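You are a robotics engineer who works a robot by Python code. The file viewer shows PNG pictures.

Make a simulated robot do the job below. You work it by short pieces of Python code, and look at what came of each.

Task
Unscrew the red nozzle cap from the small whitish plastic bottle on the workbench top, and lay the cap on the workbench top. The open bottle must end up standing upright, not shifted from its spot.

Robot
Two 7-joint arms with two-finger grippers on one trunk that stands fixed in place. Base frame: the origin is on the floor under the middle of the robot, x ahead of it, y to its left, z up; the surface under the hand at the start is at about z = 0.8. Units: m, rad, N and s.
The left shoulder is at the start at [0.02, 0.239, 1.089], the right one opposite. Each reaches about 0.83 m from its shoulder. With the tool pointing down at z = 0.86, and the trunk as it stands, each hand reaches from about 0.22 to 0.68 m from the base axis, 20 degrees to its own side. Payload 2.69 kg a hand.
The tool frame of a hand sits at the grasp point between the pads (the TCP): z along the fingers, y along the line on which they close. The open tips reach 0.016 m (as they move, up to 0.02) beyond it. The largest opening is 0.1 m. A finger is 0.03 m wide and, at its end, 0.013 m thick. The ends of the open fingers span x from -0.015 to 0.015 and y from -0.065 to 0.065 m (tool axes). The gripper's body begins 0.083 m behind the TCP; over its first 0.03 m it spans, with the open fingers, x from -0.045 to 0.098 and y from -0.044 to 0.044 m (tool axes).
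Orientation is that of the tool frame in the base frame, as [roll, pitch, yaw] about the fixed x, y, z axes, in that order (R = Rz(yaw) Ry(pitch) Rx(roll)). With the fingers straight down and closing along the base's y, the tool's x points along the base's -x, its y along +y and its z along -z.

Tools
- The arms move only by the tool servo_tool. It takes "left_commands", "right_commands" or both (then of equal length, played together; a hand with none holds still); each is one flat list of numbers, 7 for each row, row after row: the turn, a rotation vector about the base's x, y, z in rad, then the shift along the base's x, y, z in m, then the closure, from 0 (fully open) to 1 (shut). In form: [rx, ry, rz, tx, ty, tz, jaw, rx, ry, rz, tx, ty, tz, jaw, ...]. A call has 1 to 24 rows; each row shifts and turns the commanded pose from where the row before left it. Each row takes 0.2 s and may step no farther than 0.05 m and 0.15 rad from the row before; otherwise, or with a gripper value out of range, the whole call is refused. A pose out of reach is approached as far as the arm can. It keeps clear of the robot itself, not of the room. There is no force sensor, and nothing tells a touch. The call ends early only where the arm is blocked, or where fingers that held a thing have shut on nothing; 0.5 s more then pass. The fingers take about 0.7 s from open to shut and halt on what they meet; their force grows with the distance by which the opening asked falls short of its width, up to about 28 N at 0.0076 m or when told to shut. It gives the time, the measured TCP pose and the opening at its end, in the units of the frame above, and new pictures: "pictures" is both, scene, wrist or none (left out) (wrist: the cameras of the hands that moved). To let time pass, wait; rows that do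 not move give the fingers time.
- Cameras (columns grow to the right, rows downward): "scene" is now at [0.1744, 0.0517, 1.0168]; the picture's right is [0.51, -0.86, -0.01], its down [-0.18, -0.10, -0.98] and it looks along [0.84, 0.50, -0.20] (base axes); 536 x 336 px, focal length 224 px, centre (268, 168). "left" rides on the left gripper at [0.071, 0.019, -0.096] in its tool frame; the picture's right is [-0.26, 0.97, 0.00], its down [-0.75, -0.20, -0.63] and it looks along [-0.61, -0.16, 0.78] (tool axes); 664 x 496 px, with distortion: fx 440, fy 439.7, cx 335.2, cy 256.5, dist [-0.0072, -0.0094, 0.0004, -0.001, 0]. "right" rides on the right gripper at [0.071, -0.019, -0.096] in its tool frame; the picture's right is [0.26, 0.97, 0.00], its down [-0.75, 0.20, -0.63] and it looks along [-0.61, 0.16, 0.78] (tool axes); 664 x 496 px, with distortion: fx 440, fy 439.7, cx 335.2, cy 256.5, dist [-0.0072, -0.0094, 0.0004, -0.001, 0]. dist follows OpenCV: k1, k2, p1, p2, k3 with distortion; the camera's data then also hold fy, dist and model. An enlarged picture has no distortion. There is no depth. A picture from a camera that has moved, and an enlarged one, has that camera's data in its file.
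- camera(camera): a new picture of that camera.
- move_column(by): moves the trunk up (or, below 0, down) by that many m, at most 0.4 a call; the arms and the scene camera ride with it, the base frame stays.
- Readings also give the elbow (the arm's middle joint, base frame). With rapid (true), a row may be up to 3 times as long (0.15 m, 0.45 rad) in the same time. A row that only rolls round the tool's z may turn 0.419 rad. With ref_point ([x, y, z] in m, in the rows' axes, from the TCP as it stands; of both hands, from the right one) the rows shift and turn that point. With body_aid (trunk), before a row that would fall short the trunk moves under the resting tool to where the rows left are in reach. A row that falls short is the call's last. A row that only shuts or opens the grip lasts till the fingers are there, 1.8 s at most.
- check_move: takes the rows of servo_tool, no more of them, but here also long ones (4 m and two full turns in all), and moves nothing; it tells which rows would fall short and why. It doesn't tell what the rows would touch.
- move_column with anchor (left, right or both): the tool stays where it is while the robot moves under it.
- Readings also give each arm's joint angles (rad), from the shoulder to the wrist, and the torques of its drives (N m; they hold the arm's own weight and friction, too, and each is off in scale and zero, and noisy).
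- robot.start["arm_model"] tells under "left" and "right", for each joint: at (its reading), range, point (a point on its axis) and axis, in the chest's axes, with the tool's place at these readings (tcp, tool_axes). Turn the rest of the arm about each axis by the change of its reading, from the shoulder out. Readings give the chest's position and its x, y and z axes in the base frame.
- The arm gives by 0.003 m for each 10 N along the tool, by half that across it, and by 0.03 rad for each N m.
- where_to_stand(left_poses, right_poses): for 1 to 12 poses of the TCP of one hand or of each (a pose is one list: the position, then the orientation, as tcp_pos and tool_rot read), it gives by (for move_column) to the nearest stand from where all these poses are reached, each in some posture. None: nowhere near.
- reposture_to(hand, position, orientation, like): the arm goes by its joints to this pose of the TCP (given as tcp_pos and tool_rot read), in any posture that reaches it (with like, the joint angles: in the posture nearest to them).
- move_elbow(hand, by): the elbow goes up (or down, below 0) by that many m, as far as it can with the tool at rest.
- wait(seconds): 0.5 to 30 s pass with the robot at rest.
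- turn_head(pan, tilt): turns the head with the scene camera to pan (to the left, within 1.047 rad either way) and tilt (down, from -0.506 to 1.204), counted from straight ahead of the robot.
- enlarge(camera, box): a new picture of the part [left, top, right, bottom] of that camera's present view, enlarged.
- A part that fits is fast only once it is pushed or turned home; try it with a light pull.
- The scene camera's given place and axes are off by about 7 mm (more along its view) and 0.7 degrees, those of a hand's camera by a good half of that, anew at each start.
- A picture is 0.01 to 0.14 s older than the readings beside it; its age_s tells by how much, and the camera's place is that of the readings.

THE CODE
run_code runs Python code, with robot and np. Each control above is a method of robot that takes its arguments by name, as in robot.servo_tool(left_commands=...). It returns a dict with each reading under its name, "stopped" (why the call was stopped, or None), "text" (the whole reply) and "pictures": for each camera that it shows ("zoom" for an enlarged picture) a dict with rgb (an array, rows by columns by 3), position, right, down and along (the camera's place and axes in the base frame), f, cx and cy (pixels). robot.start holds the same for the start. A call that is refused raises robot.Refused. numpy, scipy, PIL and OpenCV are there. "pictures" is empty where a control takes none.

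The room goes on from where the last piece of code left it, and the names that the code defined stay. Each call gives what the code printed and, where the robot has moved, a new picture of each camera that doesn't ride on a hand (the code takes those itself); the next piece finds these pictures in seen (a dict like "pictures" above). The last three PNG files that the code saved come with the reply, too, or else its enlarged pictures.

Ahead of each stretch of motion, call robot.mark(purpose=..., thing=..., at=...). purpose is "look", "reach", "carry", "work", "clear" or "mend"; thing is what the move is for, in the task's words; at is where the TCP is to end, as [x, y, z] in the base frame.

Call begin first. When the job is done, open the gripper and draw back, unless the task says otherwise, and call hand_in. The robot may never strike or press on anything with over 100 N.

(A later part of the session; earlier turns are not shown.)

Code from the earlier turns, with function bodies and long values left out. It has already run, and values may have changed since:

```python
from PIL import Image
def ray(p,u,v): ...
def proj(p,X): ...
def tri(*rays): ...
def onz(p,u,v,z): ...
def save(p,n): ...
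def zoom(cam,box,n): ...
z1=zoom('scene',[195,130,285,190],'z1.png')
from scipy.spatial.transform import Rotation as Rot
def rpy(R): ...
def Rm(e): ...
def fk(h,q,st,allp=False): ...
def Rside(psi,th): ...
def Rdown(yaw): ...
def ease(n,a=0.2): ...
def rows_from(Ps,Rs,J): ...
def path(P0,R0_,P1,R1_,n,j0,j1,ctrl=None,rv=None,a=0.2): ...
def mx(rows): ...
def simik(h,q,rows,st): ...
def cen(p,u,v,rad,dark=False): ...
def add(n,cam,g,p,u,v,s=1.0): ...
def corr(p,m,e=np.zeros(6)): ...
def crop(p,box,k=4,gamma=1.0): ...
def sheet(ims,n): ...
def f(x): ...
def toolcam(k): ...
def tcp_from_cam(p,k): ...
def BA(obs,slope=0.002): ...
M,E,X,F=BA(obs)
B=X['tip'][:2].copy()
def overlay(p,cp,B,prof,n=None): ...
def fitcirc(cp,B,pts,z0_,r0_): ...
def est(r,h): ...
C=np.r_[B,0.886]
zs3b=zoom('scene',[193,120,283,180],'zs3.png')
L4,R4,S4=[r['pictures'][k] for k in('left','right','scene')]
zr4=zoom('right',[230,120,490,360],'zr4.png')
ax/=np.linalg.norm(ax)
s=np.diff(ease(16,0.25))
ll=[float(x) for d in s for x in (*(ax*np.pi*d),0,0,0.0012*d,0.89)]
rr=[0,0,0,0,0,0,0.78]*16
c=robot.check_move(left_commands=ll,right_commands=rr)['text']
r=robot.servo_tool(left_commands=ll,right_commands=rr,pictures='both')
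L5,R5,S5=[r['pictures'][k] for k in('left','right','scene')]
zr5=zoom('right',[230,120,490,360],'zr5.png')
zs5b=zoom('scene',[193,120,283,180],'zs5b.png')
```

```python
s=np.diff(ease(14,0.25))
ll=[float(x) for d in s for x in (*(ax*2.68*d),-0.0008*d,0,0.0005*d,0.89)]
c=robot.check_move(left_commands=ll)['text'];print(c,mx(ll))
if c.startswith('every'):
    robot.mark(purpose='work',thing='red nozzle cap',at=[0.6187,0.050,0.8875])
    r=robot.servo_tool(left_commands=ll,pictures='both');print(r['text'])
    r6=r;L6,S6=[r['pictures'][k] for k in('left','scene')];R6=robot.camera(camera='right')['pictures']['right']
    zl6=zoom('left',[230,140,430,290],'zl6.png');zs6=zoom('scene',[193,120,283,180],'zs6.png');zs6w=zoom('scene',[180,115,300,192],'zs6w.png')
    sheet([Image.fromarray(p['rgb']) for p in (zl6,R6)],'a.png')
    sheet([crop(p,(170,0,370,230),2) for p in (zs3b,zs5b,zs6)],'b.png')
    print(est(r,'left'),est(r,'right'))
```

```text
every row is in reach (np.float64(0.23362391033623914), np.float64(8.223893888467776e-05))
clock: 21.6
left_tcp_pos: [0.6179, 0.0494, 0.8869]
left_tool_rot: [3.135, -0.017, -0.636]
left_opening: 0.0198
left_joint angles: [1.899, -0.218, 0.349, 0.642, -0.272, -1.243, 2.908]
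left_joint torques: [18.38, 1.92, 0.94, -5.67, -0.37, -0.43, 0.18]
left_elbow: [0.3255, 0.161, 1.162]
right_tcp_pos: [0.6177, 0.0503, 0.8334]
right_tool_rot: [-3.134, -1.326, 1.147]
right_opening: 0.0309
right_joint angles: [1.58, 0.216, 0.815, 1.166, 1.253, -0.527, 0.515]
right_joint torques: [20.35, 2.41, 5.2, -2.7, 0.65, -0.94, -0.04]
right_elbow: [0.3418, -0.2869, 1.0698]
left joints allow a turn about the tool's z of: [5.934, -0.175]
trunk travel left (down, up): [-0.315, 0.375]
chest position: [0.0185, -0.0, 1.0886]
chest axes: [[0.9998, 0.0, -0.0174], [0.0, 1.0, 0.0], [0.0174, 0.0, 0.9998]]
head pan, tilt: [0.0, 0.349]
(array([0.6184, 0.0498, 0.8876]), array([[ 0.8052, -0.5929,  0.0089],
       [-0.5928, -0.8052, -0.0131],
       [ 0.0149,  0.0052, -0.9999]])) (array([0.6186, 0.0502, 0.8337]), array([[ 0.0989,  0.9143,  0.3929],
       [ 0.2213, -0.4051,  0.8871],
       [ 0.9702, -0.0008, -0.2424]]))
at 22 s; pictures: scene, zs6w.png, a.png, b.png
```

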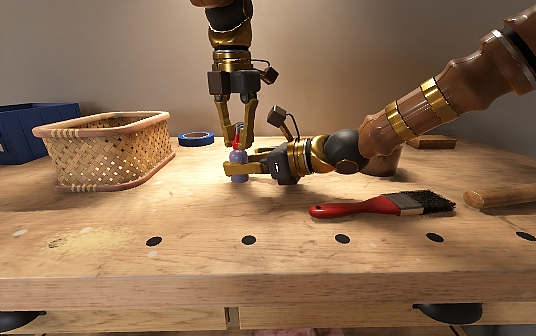

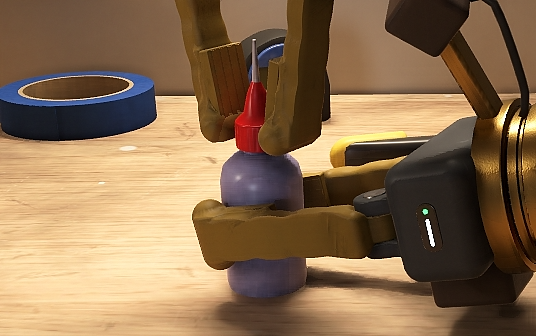

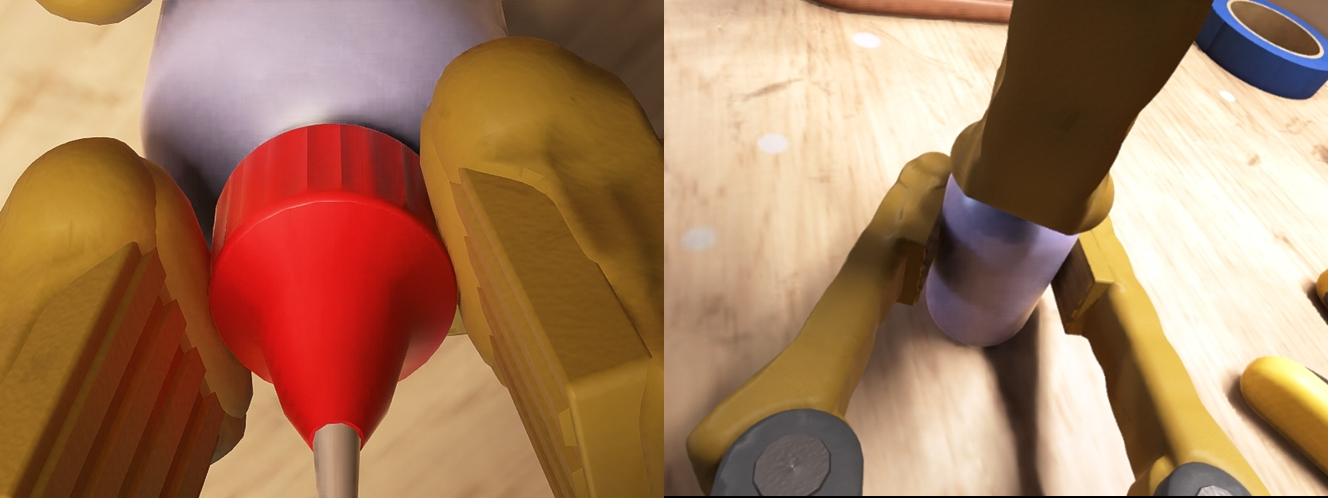

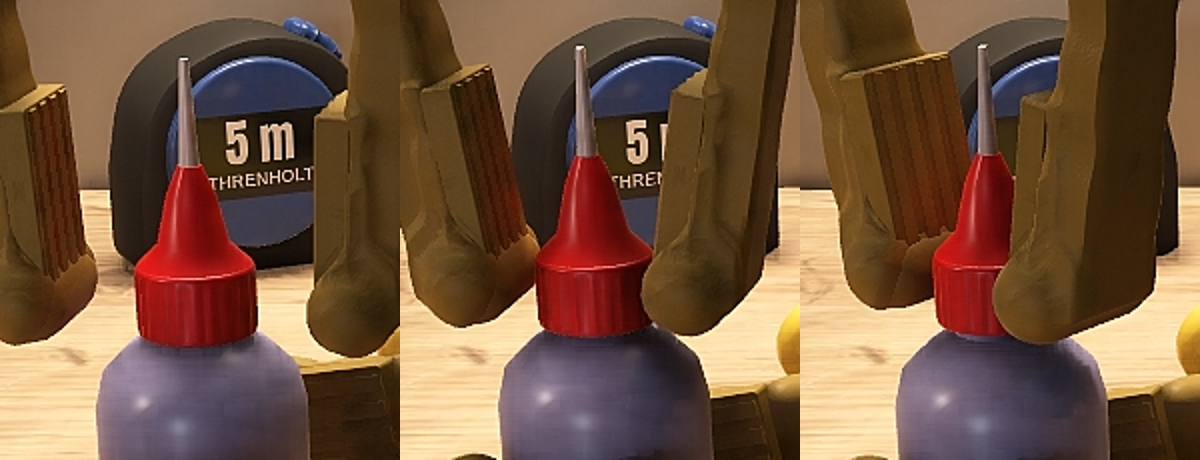

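```python
robot.mark(purpose='work',thing='red nozzle cap',at=[0.6187,0.050,0.8915])
r=robot.servo_tool(left_commands=[0,0,0,0.0002,0,0.002,0.89]*2,pictures='both');print(r['text'])
r7=r;L7=r['pictures']['left'];R7=robot.camera(camera='right')['pictures']['right']
zl7=zoom('left',[230,140,430,290],'zl7.png');zs7=zoom('scene',[193,120,283,180],'zs7.png');zs7w=zoom('scene',[180,115,300,192],'zs7w.png')
sheet([Image.fromarray(p['rgb']) for p in (zl7,R7)],'a.png')
sheet([crop(p,(170,0,370,230),2) for p in (zs3b,zs6,zs7)],'b.png')
print(est(r,'left'),est(r,'right'))
```

```text
clock: 22.2
left_tcp_pos: [0.618, 0.0504, 0.8885]
left_tool_rot: [3.137, -0.015, -0.634]
left_opening: 0.0198
left_joint angles: [1.906, -0.218, 0.349, 0.648, -0.271, -1.243, 2.909]
left_joint torques: [20.68, 2.21, 1.53, -6.68, -0.15, -0.73, 0.2]
left_elbow: [0.3233, 0.1586, 1.1679]
right_tcp_pos: [0.619, 0.0506, 0.8349]
right_tool_rot: [-3.14, -1.328, 1.152]
right_opening: 0.0309
right_joint angles: [1.581, 0.218, 0.819, 1.171, 1.255, -0.527, 0.511]
right_joint torques: [19.41, 2.71, 3.74, -2.5, 0.68, 0.07, -0.01]
right_elbow: [0.3385, -0.2866, 1.0727]
left joints allow a turn about the tool's z of: [5.934, -0.175]
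trunk travel left (down, up): [-0.315, 0.375]
chest position: [0.0185, -0.0, 1.0886]
chest axes: [[0.9998, 0.0, -0.0175], [0.0, 1.0, 0.0], [0.0175, 0.0, 0.9998]]
head pan, tilt: [0.0, 0.349]
(array([0.618 , 0.0501, 0.8889]), array([[ 0.8055, -0.5926,  0.0092],
       [-0.5925, -0.8055, -0.0119],
       [ 0.0145,  0.0041, -0.9999]])) (array([0.6189, 0.0508, 0.8353]), array([[ 0.0974,  0.9144,  0.393 ],
       [ 0.2187, -0.4049,  0.8878],
       [ 0.9709, -0.0005, -0.2394]]))
at 22 s; pictures: scene, zs7w.png, a.png, b.png
```

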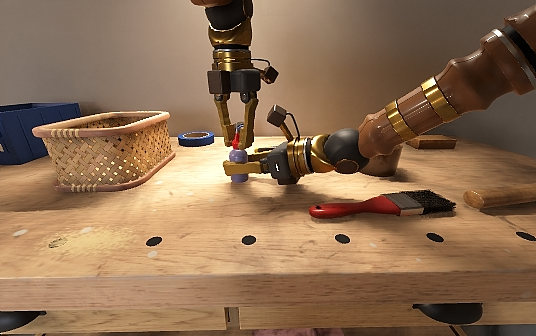

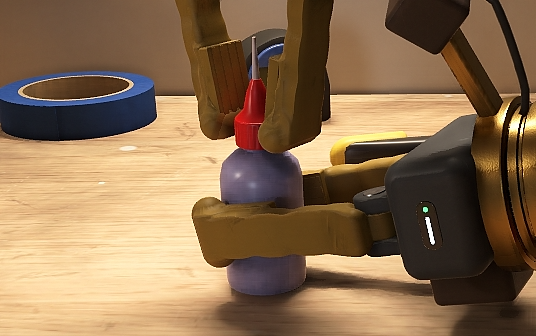

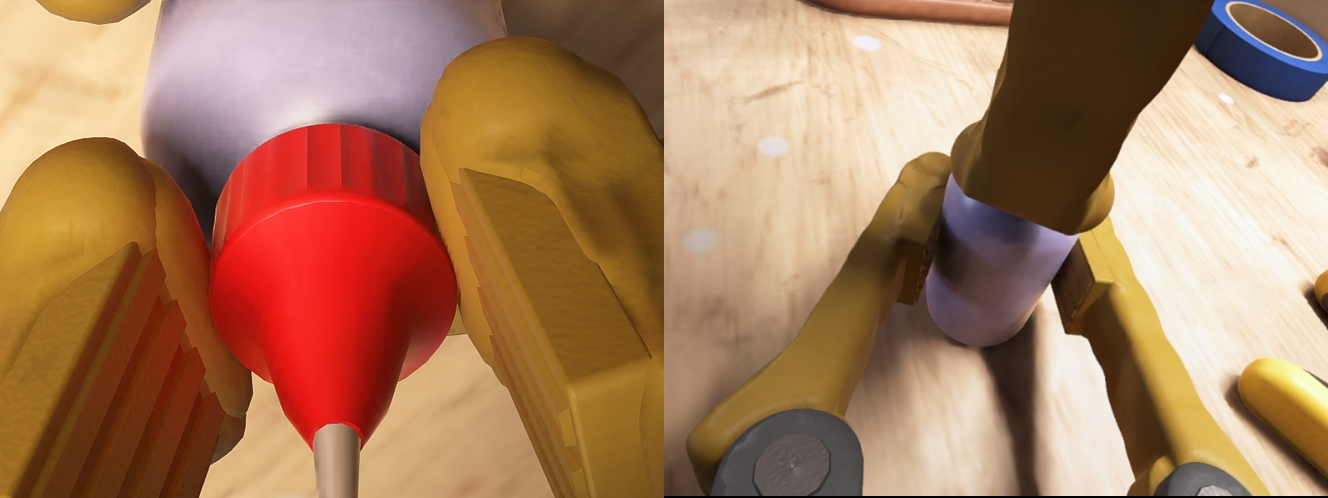

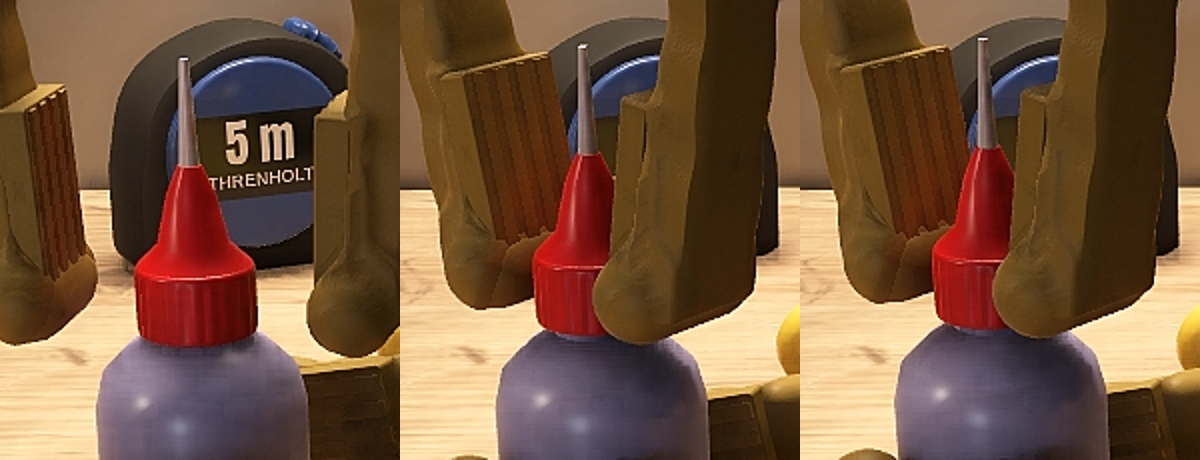

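```python
s=np.diff(ease(21,0.2))
ll=[0,0,0,0,0,-0.004,0.84, 0,0,0,0,0,0,0.64]+[float(x) for d in s for x in (*(-ax*5.80*d),0.0004*d,0,0,0.64)]
c=robot.check_move(left_commands=ll)['text'];print(c,mx(ll))
if c.startswith('every'):
    robot.mark(purpose='reach',thing='red nozzle cap',at=[0.6185,0.050,0.887])
    r=robot.servo_tool(left_commands=ll,pictures='both');print(r['text'])
    r8=r;L8=r['pictures']['left'];R8=robot.camera(camera='right')['pictures']['right']
    zl8=zoom('left',[230,140,430,290],'zl8.png');zs8=zoom('scene',[193,120,283,180],'zs8.png')
    sheet([Image.fromarray(p['rgb']) for p in (L8,R8)],'a.png')
    sheet([crop(p,(170,0,370,230),2) for p in (zs3b,zs6,zs8)],'b.png')
    print(est(r,'left'),est(r,'right'))
```

```text
every row is in reach (np.float64(0.32205182443151803), np.float64(0.004))
clock: 27.7
left_tcp_pos: [0.6169, 0.051, 0.8871]
left_tool_rot: [3.138, -0.016, -0.155]
left_opening: 0.036
left_joint angles: [1.834, -0.099, 0.766, 0.66, -0.747, -1.306, -2.752]
left_joint torques: [19.8, 1.22, 3.77, -5.26, -0.07, 0.08, 0.14]
left_elbow: [0.3329, 0.1831, 1.15]
right_tcp_pos: [0.6192, 0.0487, 0.8353]
right_tool_rot: [-3.126, -1.326, 1.136]
right_opening: 0.0309
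right_joint angles: [1.581, 0.218, 0.813, 1.168, 1.253, -0.527, 0.518]
right_joint torques: [19.94, -0.11, 5.12, -1.18, 0.4, -1.01, -0.08]
right_elbow: [0.3395, -0.2852, 1.0747]
left joints allow a turn about the tool's z of: [0.175, -5.934]
trunk travel left (down, up): [-0.315, 0.375]
chest position: [0.0185, -0.0, 1.0886]
chest axes: [[0.9998, 0.0, -0.0175], [0.0, 1.0, -0.0001], [0.0175, 0.0001, 0.9998]]
head pan, tilt: [0.0, 0.349]
(array([0.6173, 0.0509, 0.8872]), array([[ 0.9879, -0.1546,  0.0148],
       [-0.1545, -0.988 , -0.0047],
       [ 0.0153,  0.0023, -0.9999]])) (array([0.6193, 0.0488, 0.8344]), array([[ 0.102 ,  0.9133,  0.3942],
       [ 0.2209, -0.4072,  0.8862],
       [ 0.97  , -0.0033, -0.2433]]))
at 28 s; pictures: scene, zs8.png, a.png, b.png
```

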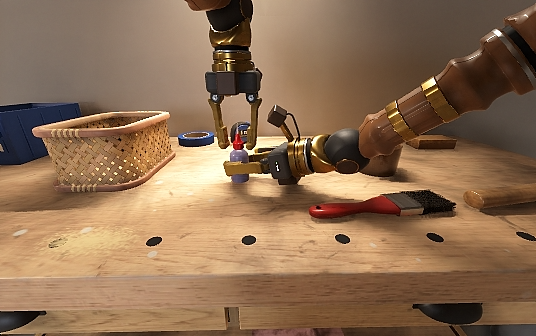

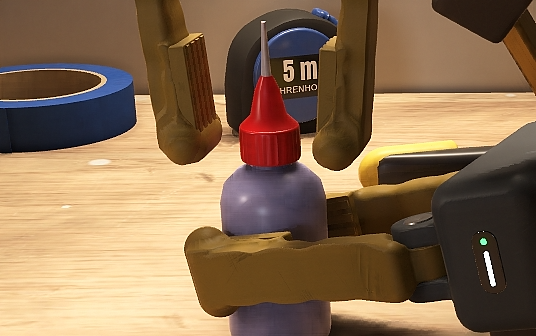

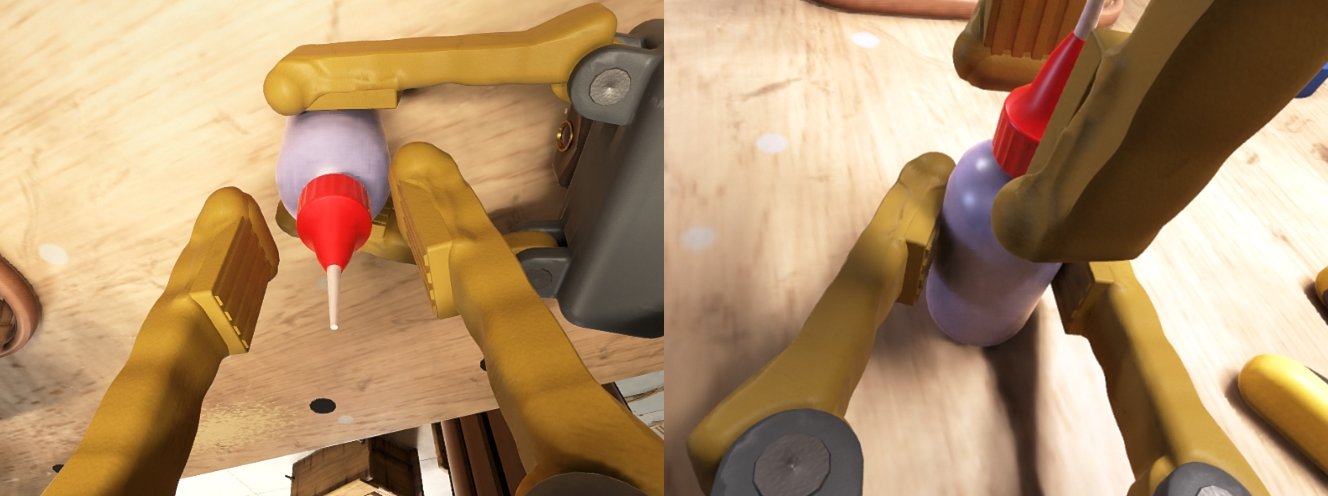

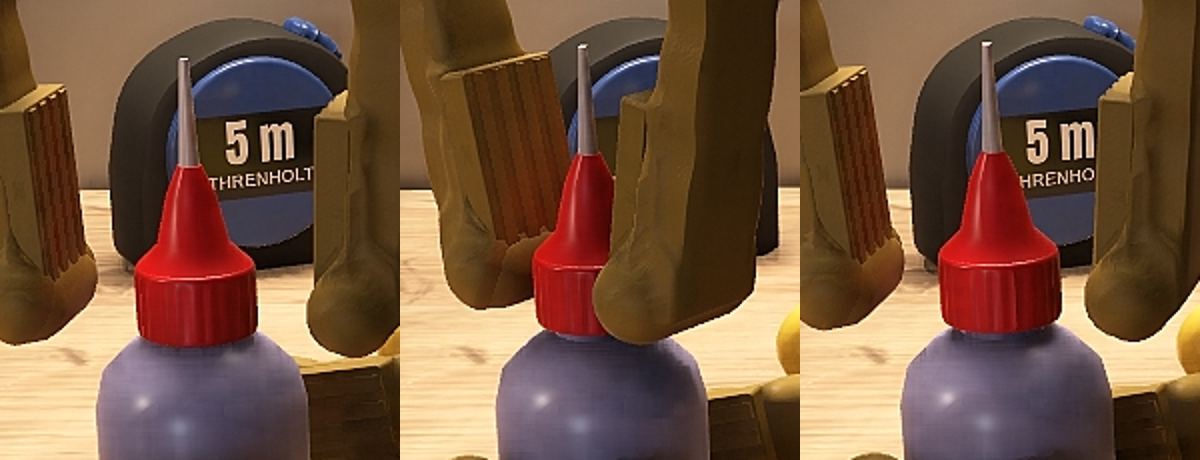

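```python
s=np.diff(ease(21,0.2))
ll=[0,0,0,0.0006,-0.001,0,0.76, 0,0,0,0,0,0,0.89]+[float(x) for d in s for x in (*(ax*5.78*d),-0.0004*d,0,0.0028*d,0.89)]
c=robot.check_move(left_commands=ll)['text'];print(c,mx(ll))
if c.startswith('every'):
    robot.mark(purpose='work',thing='red nozzle cap',at=[0.6185,0.050,0.890])
    r=robot.servo_tool(left_commands=ll,pictures='both');print(r['text'])
    r9=r;L9=r['pictures']['left'];R9=robot.camera(camera='right')['pictures']['right']
    zl9=zoom('left',[230,140,430,290],'zl9.png');zs9=zoom('scene',[193,120,283,180],'zs9.png')
    sheet([Image.fromarray(p['rgb']) for p in (zl9,R9)],'a.png')
    sheet([crop(p,(170,0,370,230),2) for p in (zs3b,zs8,zs9)],'b.png')
    print(est(r,'left'),est(r,'right'))
```

```text
every row is in reach (np.float64(0.3209413008989956), np.float64(0.00116619037896906))
clock: 33.1
left_tcp_pos: [0.618, 0.049, 0.8895]
left_tool_rot: [3.14, -0.014, -0.648]
left_opening: 0.0204
left_joint angles: [1.894, -0.19, 0.445, 0.646, -0.38, -1.257, 2.929]
left_joint torques: [19.67, 2.05, 2.2, -6.05, -0.09, -0.19, 0.13]
left_elbow: [0.3264, 0.166, 1.1628]
right_tcp_pos: [0.619, 0.0486, 0.8353]
right_tool_rot: [-3.129, -1.325, 1.14]
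right_opening: 0.0307
right_joint angles: [1.58, 0.218, 0.815, 1.166, 1.253, -0.527, 0.517]
right_joint torques: [19.8, -0.15, 5.07, -2.22, 0.57, -0.92, -0.11]
right_elbow: [0.3395, -0.2852, 1.0747]
left joints allow a turn about the tool's z of: [5.934, -0.175]
trunk travel left (down, up): [-0.315, 0.375]
chest position: [0.0182, 0.0005, 1.09]
chest axes: [[0.9998, 0.0, -0.0175], [0.0, 1.0, 0.0], [0.0175, 0.0, 0.9998]]
head pan, tilt: [0.0, 0.349]
(array([0.6174, 0.0492, 0.8906]), array([[ 0.797 , -0.6039,  0.0093],
       [-0.6038, -0.7971, -0.0095],
       [ 0.0132,  0.0019, -0.9999]])) (array([0.6194, 0.049 , 0.8354]), array([[ 0.1011,  0.9133,  0.3945],
       [ 0.2209, -0.4072,  0.8862],
       [ 0.9701, -0.0024, -0.2429]]))
at 33 s; pictures: scene, zs9.png, a.png, b.png
```

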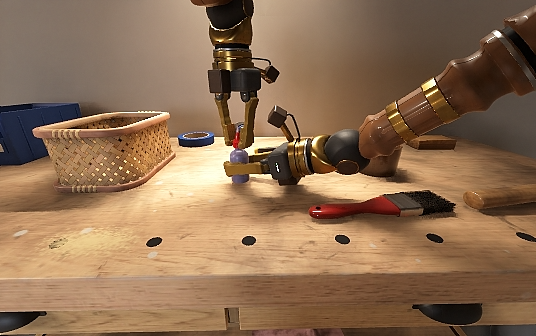

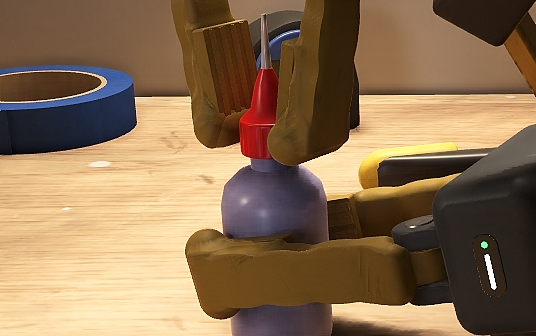

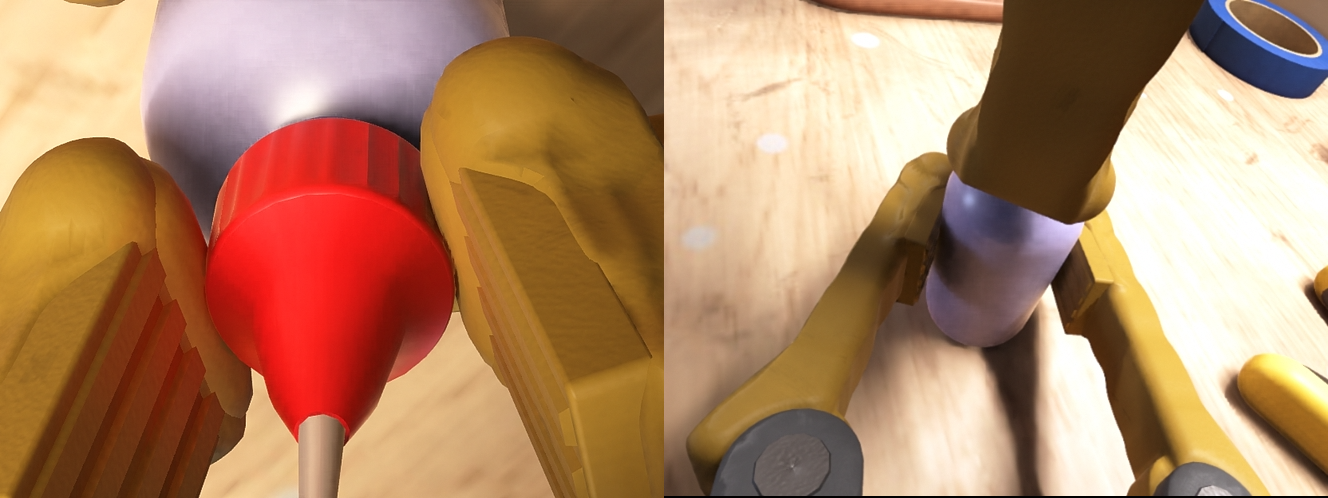

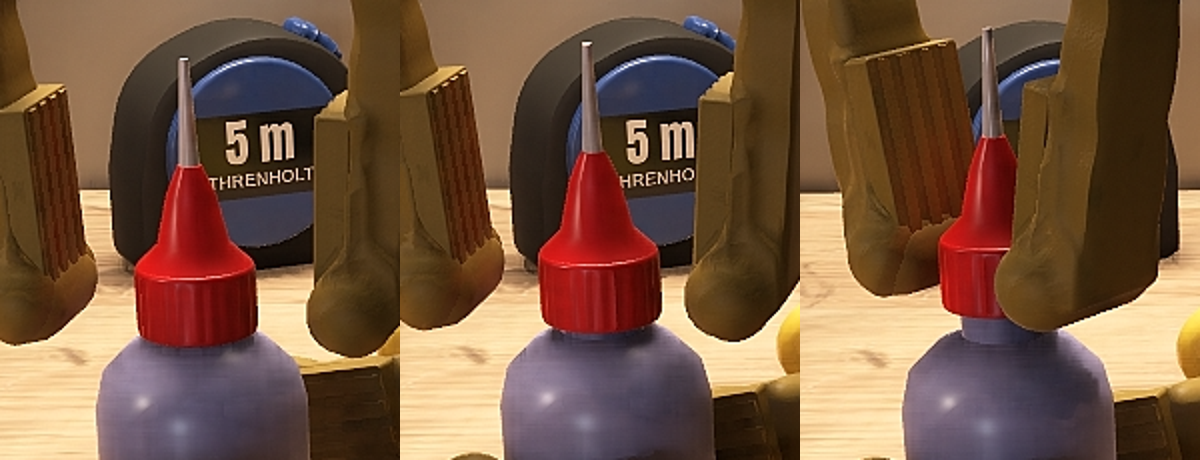

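```python
robot.mark(purpose='work',thing='red nozzle cap',at=[0.618,0.0495,0.8945])
r=robot.servo_tool(left_commands=[0,0,0,0.0002,0,0.002,0.89]*2,pictures='both');print(r['text'])
r10=r;L10=r['pictures']['left'];R10=robot.camera(camera='right')['pictures']['right']
zl10=zoom('left',[230,140,430,290],'zl10.png');zs10=zoom('scene',[193,120,283,180],'zs10.png')
sheet([Image.fromarray(p['rgb']) for p in (zl10,R10)],'a.png')
sheet([crop(p,(170,0,370,230),2) for p in (zs3b,zs9,zs10)],'b.png')
print(est(r,'left'),est(r,'right'))
```

```text
clock: 33.8
left_tcp_pos: [0.619, 0.0498, 0.8927]
left_tool_rot: [3.139, -0.015, -0.652]
left_opening: 0.0204
left_joint angles: [1.897, -0.19, 0.445, 0.642, -0.379, -1.262, 2.925]
left_joint torques: [19.57, 2.29, 2.42, -6.84, -0.07, -0.12, 0.15]
left_elbow: [0.323, 0.1657, 1.1646]
right_tcp_pos: [0.6193, 0.0487, 0.8354]
right_tool_rot: [-3.129, -1.325, 1.138]
right_opening: 0.0307
right_joint angles: [1.58, 0.216, 0.813, 1.166, 1.253, -0.527, 0.518]
right_joint torques: [20.13, -0.15, 5.07, -1.59, 0.35, -1.0, -0.05]
right_elbow: [0.3395, -0.2852, 1.0747]
left joints allow a turn about the tool's z of: [5.934, -0.175]
trunk travel left (down, up): [-0.315, 0.375]
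chest position: [0.0182, 0.0005, 1.09]
chest axes: [[0.9998, 0.0, -0.0175], [0.0, 1.0, 0.0], [0.0175, 0.0, 0.9998]]
head pan, tilt: [0.0, 0.349]
(array([0.6185, 0.0497, 0.8934]), array([[ 0.7951, -0.6064,  0.01  ],
       [-0.6063, -0.7952, -0.0095],
       [ 0.0138,  0.0015, -0.9999]])) (array([0.6192, 0.0494, 0.835 ]), array([[ 0.1017,  0.9133,  0.3945],
       [ 0.2216, -0.4073,  0.886 ],
       [ 0.9698, -0.0027, -0.2438]]))
at 34 s; pictures: scene, zs10.png, a.png, b.png
```

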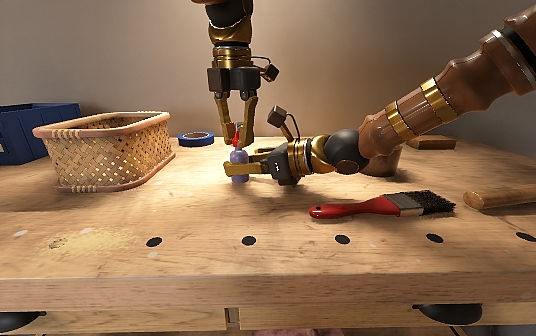

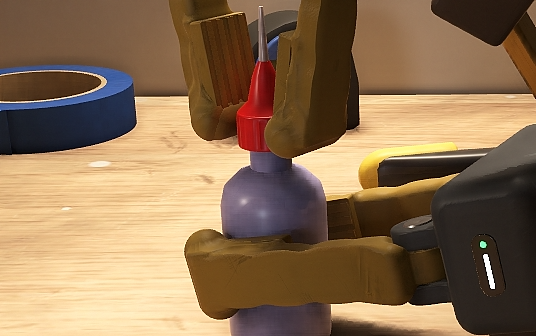

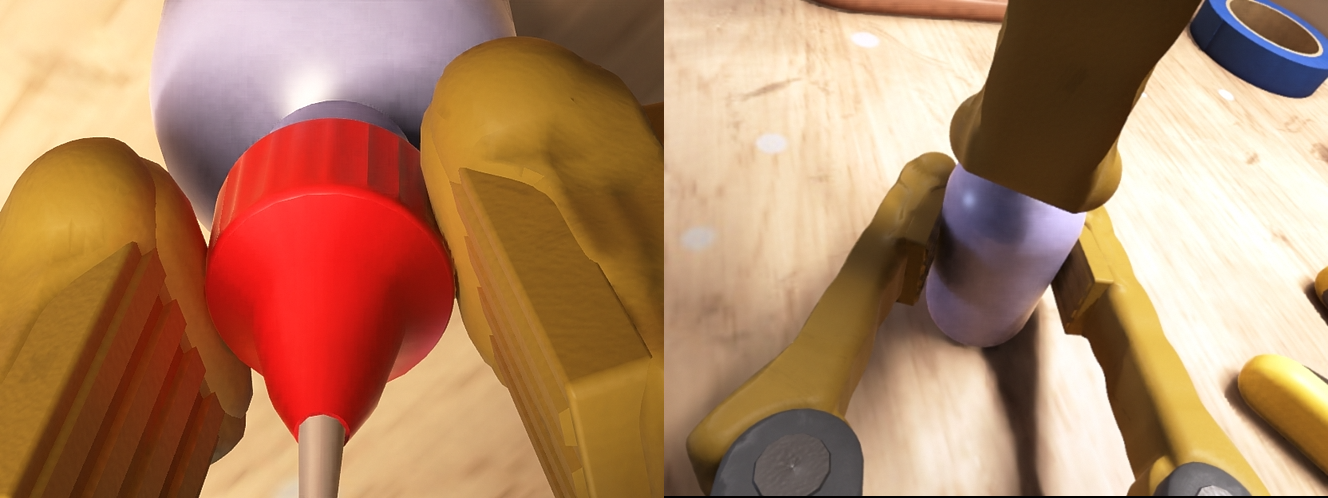

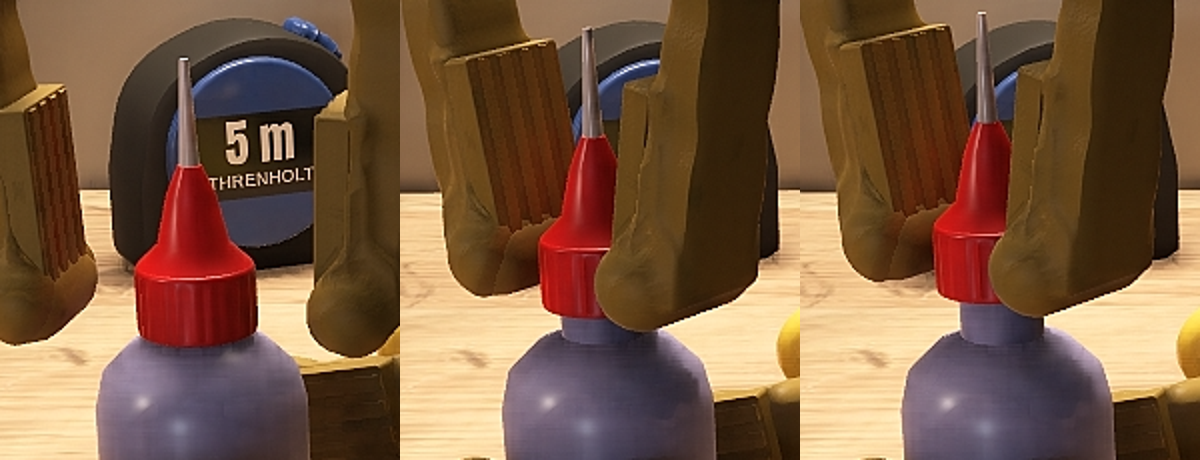

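```python
PL,RL=est(r,'left');T=np.array([0.535,0.125,0.8235])
def bez(Pc,n,R0_,rv,j0,j1,a=0.25):
    s=ease(n,a);Pc=[np.array(p,float) for p in Pc]
    Ps=[(1-u)**3*Pc[0]+3*u*(1-u)**2*Pc[1]+3*u*u*(1-u)*Pc[2]+u**3*Pc[3] for u in s]
    Rs=[Rot.from_rotvec(np.array(rv)*(3*u*u-2*u**3)).as_matrix()@R0_ for u in s]
    return rows_from(Ps,Rs,[j0+(j1-j0)*u for u in s])
ll=bez([PL,np.r_[PL[:2],0.955],np.r_[T[:2],0.935],T],18,RL,[0,0,-0.1],0.89,0.89,0.3)
c=robot.check_move(left_commands=ll)['text'];print(c,mx(ll));print(np.cumsum(np.array(ll).reshape(-1,7)[:,3:6],0)+PL)
if c.startswith('every'):
    robot.mark(purpose='carry',thing='red nozzle cap',at=[0.535,0.125,0.8205])
    r=robot.servo_tool(left_commands=ll,pictures='both');print(r['text'])
    r11=r;L11=r['pictures']['left'];R11=robot.camera(camera='right')['pictures']['right']
    zs11=zoom('scene',[150,135,270,212],'zs11.png');zr11=zoom('right',[0,60,240,240],'zr11.png')
    sheet([Image.fromarray(p['rgb']) for p in (L11,R11)],'a.png')
    print(est(r,'left'),est(r,'right'))
```

```text
every row is in reach (np.float64(0.010545090914778083), np.float64(0.017812665916501543))
[[0.6184 0.0497 0.8965]
 [0.6179 0.0502 0.9016]
 [0.6165 0.0514 0.9082]
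 [0.6136 0.0541 0.9153]
 [0.6084 0.0588 0.9219]
 [0.6017 0.0648 0.9261]
 [0.594  0.0718 0.9277]
 [0.5855 0.0794 0.9268]
 [0.5767 0.0873 0.9234]
 [0.5679 0.0953 0.9173]
 [0.5595 0.1029 0.9086]
 [0.5517 0.1099 0.8972]
 [0.5451 0.1159 0.8832]
 [0.5399 0.1206 0.8669]
 [0.5369 0.1232 0.8516]
 [0.5355 0.1245 0.8388]
 [0.5351 0.1249 0.8292]
 [0.535  0.125  0.8235]]
clock: 38.0
left_tcp_pos: [0.5344, 0.1254, 0.8242]
left_tool_rot: [-3.14, -0.025, -0.749]
left_opening: 0.0204
left_joint angles: [2.147, -0.084, 0.243, 1.431, -0.234, -0.695, 2.77]
left_joint torques: [17.21, 1.26, 1.99, -5.32, -0.08, 0.14, 0.09]
left_elbow: [0.3034, 0.2031, 1.2408]
right_tcp_pos: [0.6193, 0.0486, 0.8353]
right_tool_rot: [-3.126, -1.324, 1.136]
right_opening: 0.0307
right_joint angles: [1.58, 0.216, 0.813, 1.166, 1.253, -0.529, 0.518]
right_joint torques: [19.91, -0.03, 4.91, -1.35, 0.39, -1.02, -0.07]
right_elbow: [0.3395, -0.2852, 1.0747]
left joints allow a turn about the tool's z of: [6.283, -0.524]
trunk travel left (down, up): [-0.315, 0.375]
chest position: [0.0182, 0.0006, 1.09]
chest axes: [[0.9998, 0.0, -0.0175], [0.0, 1.0, 0.0], [0.0175, 0.0, 0.9998]]
head pan, tilt: [0.0, 0.349]
(array([0.5344, 0.1259, 0.8247]), array([[ 0.7318, -0.6812,  0.0198],
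       [-0.681 , -0.7321, -0.0157],
       [ 0.0252, -0.002 , -0.9997]])) (array([0.6191, 0.0495, 0.8351]), array([[ 0.1018,  0.9136,  0.3936],
       [ 0.2212, -0.4065,  0.8865],
       [ 0.9699, -0.0032, -0.2435]]))
at 38 s; pictures: scene, zs11.png, zr11.png, a.png
```

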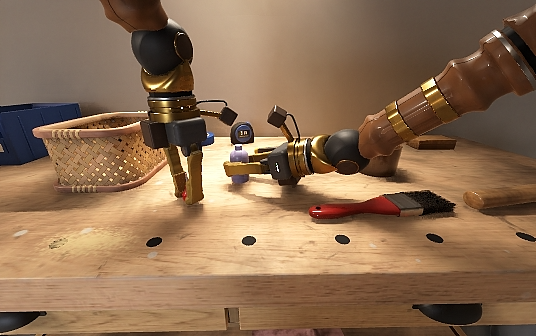

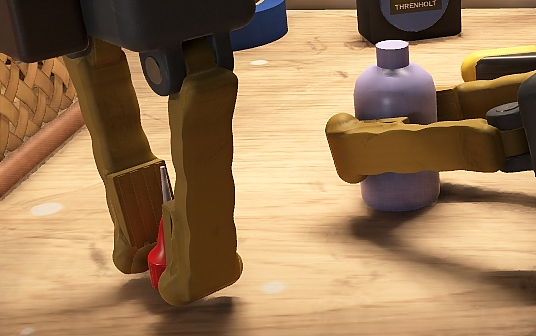

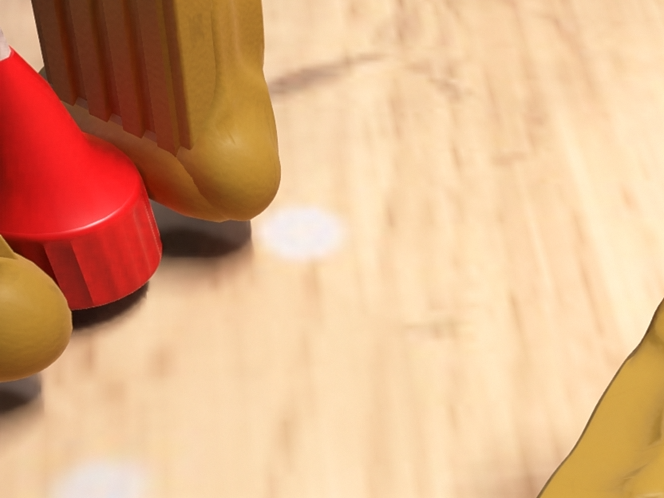

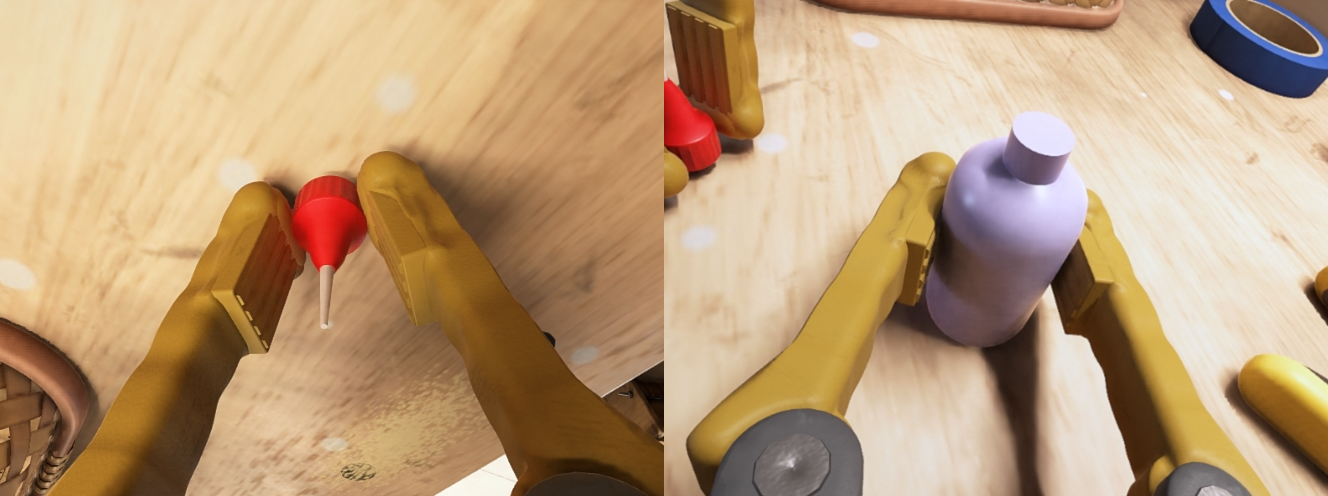

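```python
robot.mark(purpose='carry',thing='red nozzle cap',at=[0.5344,0.1259,0.8204])
r=robot.servo_tool(left_commands=[0.005,0.008,0,0,0,-0.0026,0.89, 0.003,0.004,0,0,0,-0.0017,0.89],right_commands=[0,0,0,0,0,-0.0006,0.78]*2,pictures='both');print(r['text'])
r12=r;L12,R12=r['pictures']['left'],r['pictures']['right']
zs12=zoom('scene',[150,135,270,212],'zs12.png');zr12=zoom('right',[0,60,240,240],'zr12.png')
sheet([Image.fromarray(p['rgb']) for p in (L12,R12)],'a.png')
print(est(r,'left'),est(r,'right'))
```

```text
clock: 38.7
left_tcp_pos: [0.5342, 0.1255, 0.8202]
left_tool_rot: [-3.14, -0.012, -0.749]
left_opening: 0.0204
left_joint angles: [2.133, -0.094, 0.239, 1.412, -0.232, -0.71, 2.773]
left_joint torques: [16.62, 1.11, 1.87, -5.61, -0.06, 0.03, 0.19]
left_elbow: [0.3061, 0.2046, 1.2352]
right_tcp_pos: [0.6198, 0.0509, 0.8339]
right_tool_rot: [-3.126, -1.324, 1.136]
right_opening: 0.0307
right_joint angles: [1.578, 0.216, 0.815, 1.166, 1.255, -0.527, 0.515]
right_joint torques: [19.53, -0.4, 5.34, -0.98, 0.41, -0.89, -0.14]
right_elbow: [0.3405, -0.2853, 1.071]
left joints allow a turn about the tool's z of: [6.283, -0.524]
right joints allow a turn about the tool's z of: [2.443, -4.887]
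trunk travel left (down, up): [-0.315, 0.375]
chest position: [0.0182, 0.0006, 1.09]
chest axes: [[0.9998, 0.0, -0.0174], [0.0, 1.0, 0.0], [0.0174, 0.0, 0.9998]]
head pan, tilt: [0.0, 0.349]
(array([0.5346, 0.1253, 0.8209]), array([[ 0.7327, -0.6805,  0.0099],
       [-0.6805, -0.7327, -0.0067],
       [ 0.0118, -0.0018, -0.9999]])) (array([0.6195, 0.0507, 0.8337]), array([[ 0.1028,  0.9132,  0.3943],
       [ 0.2213, -0.4075,  0.886 ],
       [ 0.9698, -0.0038, -0.244 ]]))
at 39 s; pictures: scene, zs12.png, zr12.png, a.png
```

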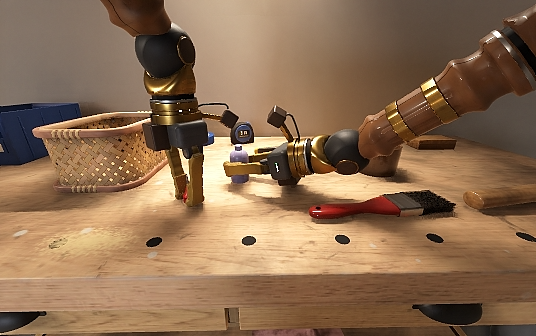

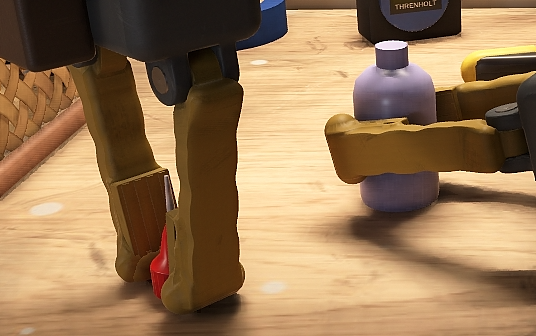

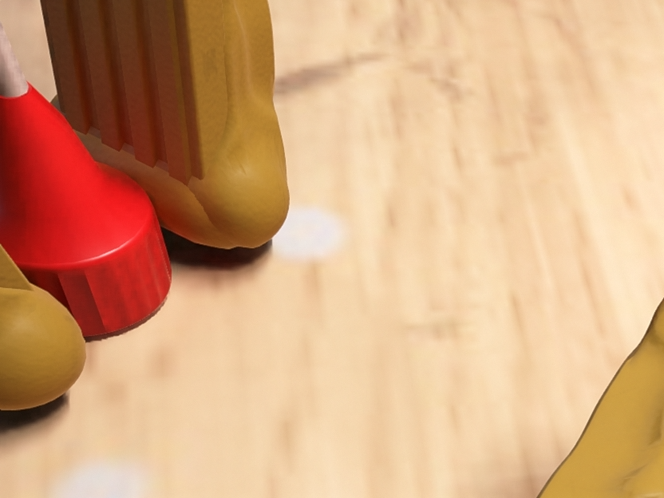

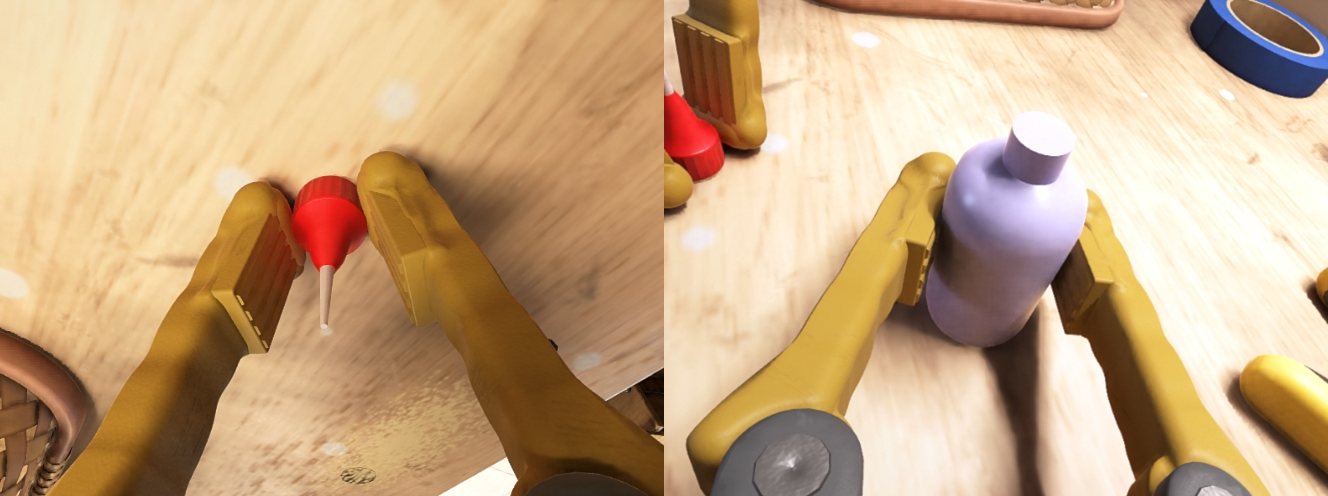

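```python
PL,RL=est(r,'left');PR,RR=est(r,'right')
LE=np.array([0.50,0.17,0.98]);RE=PR-0.14*RR[:,2]+[0,0,0.06]
ll=[0,0,0,0,0,0,0.82, 0,0,0,0,0,0,0.77, 0,0,0,0,0,0,0.71, 0,0,0,0,0,0.001,0.62]+bez([PL,PL+[0,0,0.07],PL+[0,0,0.12],LE],12,RL,[0,0,0],0.6,0.0,0.3)
rr=[0,0,0,0,0,0,0.71, 0,0,0,0,0,0,0.65, 0,0,0,0,0,0,0.55, 0,0,0,0,0,0,0.40]+bez([PR,PR-0.05*RR[:,2],PR-0.10*RR[:,2],RE],12,RR,[0,0,0],0.33,0.0,0.3)
c=robot.check_move(left_commands=ll,right_commands=rr)['text'];print(c,mx(ll),mx(rr),RE)
if c.startswith('every'):
    robot.mark(purpose='clear',thing='red nozzle cap and open bottle',at=LE.tolist())
    r=robot.servo_tool(left_commands=ll,right_commands=rr,pictures='both');print(r['text'])
    L13,R13=r['pictures']['left'],r['pictures']['right']
    zs13=zoom('scene',[150,135,270,212],'zs13.png');z13=zoom('scene',[195,130,285,190],'b.png')
    sheet([Image.fromarray(p['rgb']) for p in (z1,z13)],'b.png')
    sheet([Image.fromarray(L13['rgb']),overlay(R13,corr(R13,M['R']),B,[(0.8005,0.017),(0.85,0.018)])],'a.png')
```

```text
every row is in reach (np.float64(0.0), np.float64(0.019539678448872024)) (np.float64(0.0), np.float64(0.020056028040665037)) [ 0.5643 -0.0733  0.9279]
clock: 43.0
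left_tcp_pos: [0.5001, 0.1702, 0.9796]
left_tool_rot: [3.14, -0.01, -0.753]
left_opening: 0.0983
left_joint angles: [2.532, 0.059, 0.271, 1.6, -0.243, -0.948, 2.719]
left_joint torques: [14.66, 0.87, 2.15, -6.53, 0.03, -0.11, 0.11]
left_elbow: [0.2284, 0.2491, 1.335]
right_tcp_pos: [0.5632, -0.0735, 0.9263]
right_tool_rot: [-3.126, -1.32, 1.136]
right_opening: 0.0998
right_joint angles: [1.941, 0.618, 0.675, 1.686, 1.194, -0.518, 0.51]
right_joint torques: [17.56, -1.13, 5.43, -0.66, 0.39, -0.85, -0.11]
right_elbow: [0.2808, -0.4086, 1.1661]
left joints allow a turn about the tool's z of: [6.283, -0.698]
right joints allow a turn about the tool's z of: [2.443, -5.236]
trunk travel left (down, up): [-0.315, 0.375]
chest position: [0.0192, -0.0001, 1.088]
chest axes: [[0.9998, 0.0, -0.0174], [0.0, 1.0, 0.0], [0.0174, 0.0, 0.9998]]
head pan, tilt: [0.0, 0.349]
at 43 s; pictures: scene, zs13.png, b.png, a.png
```

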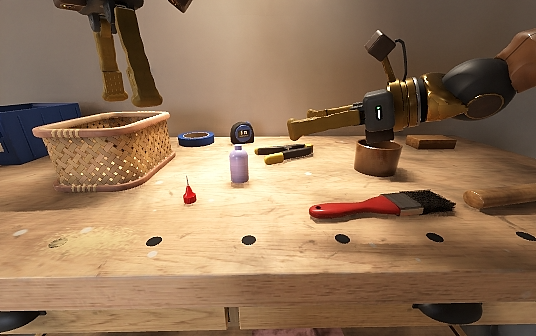

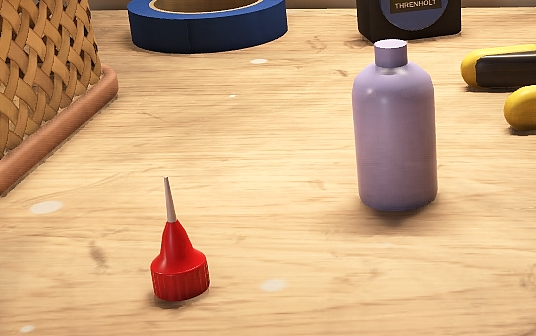

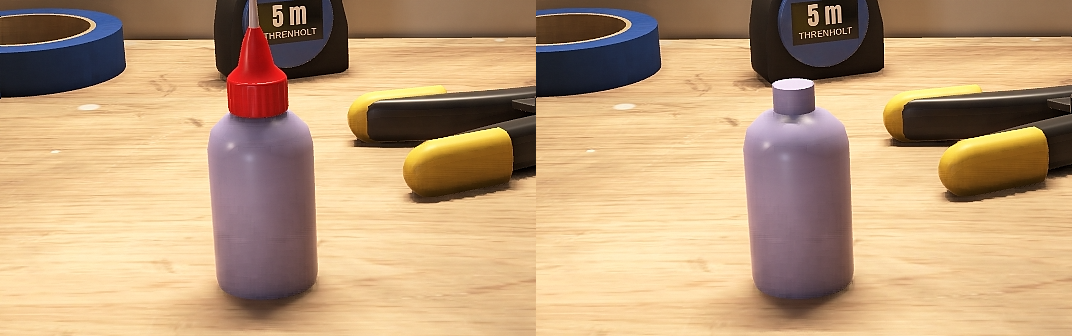

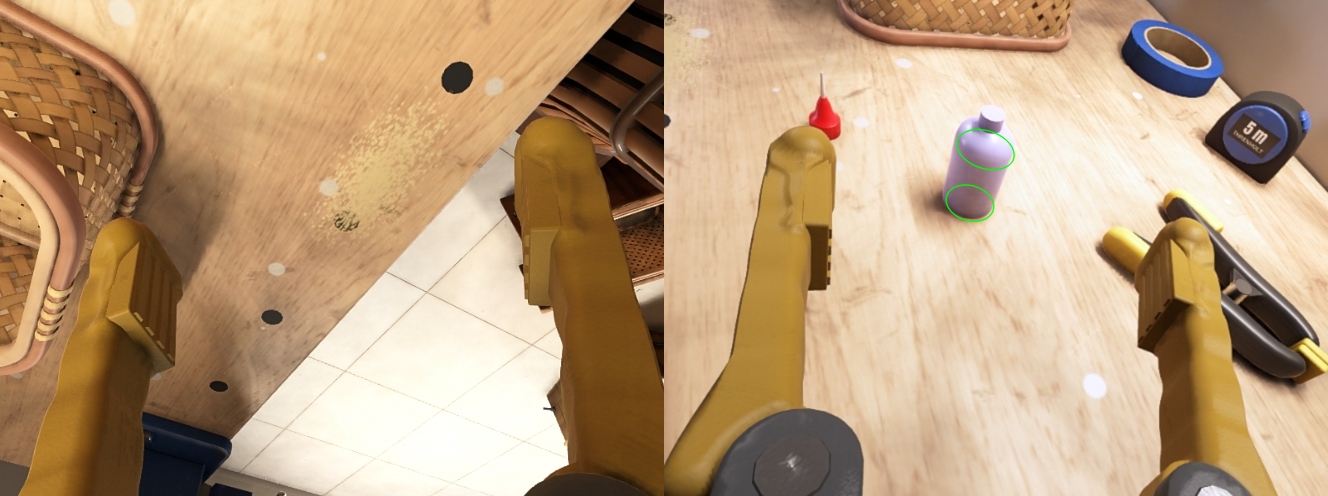

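Request:
hand_in()

```text
Handed in.
```

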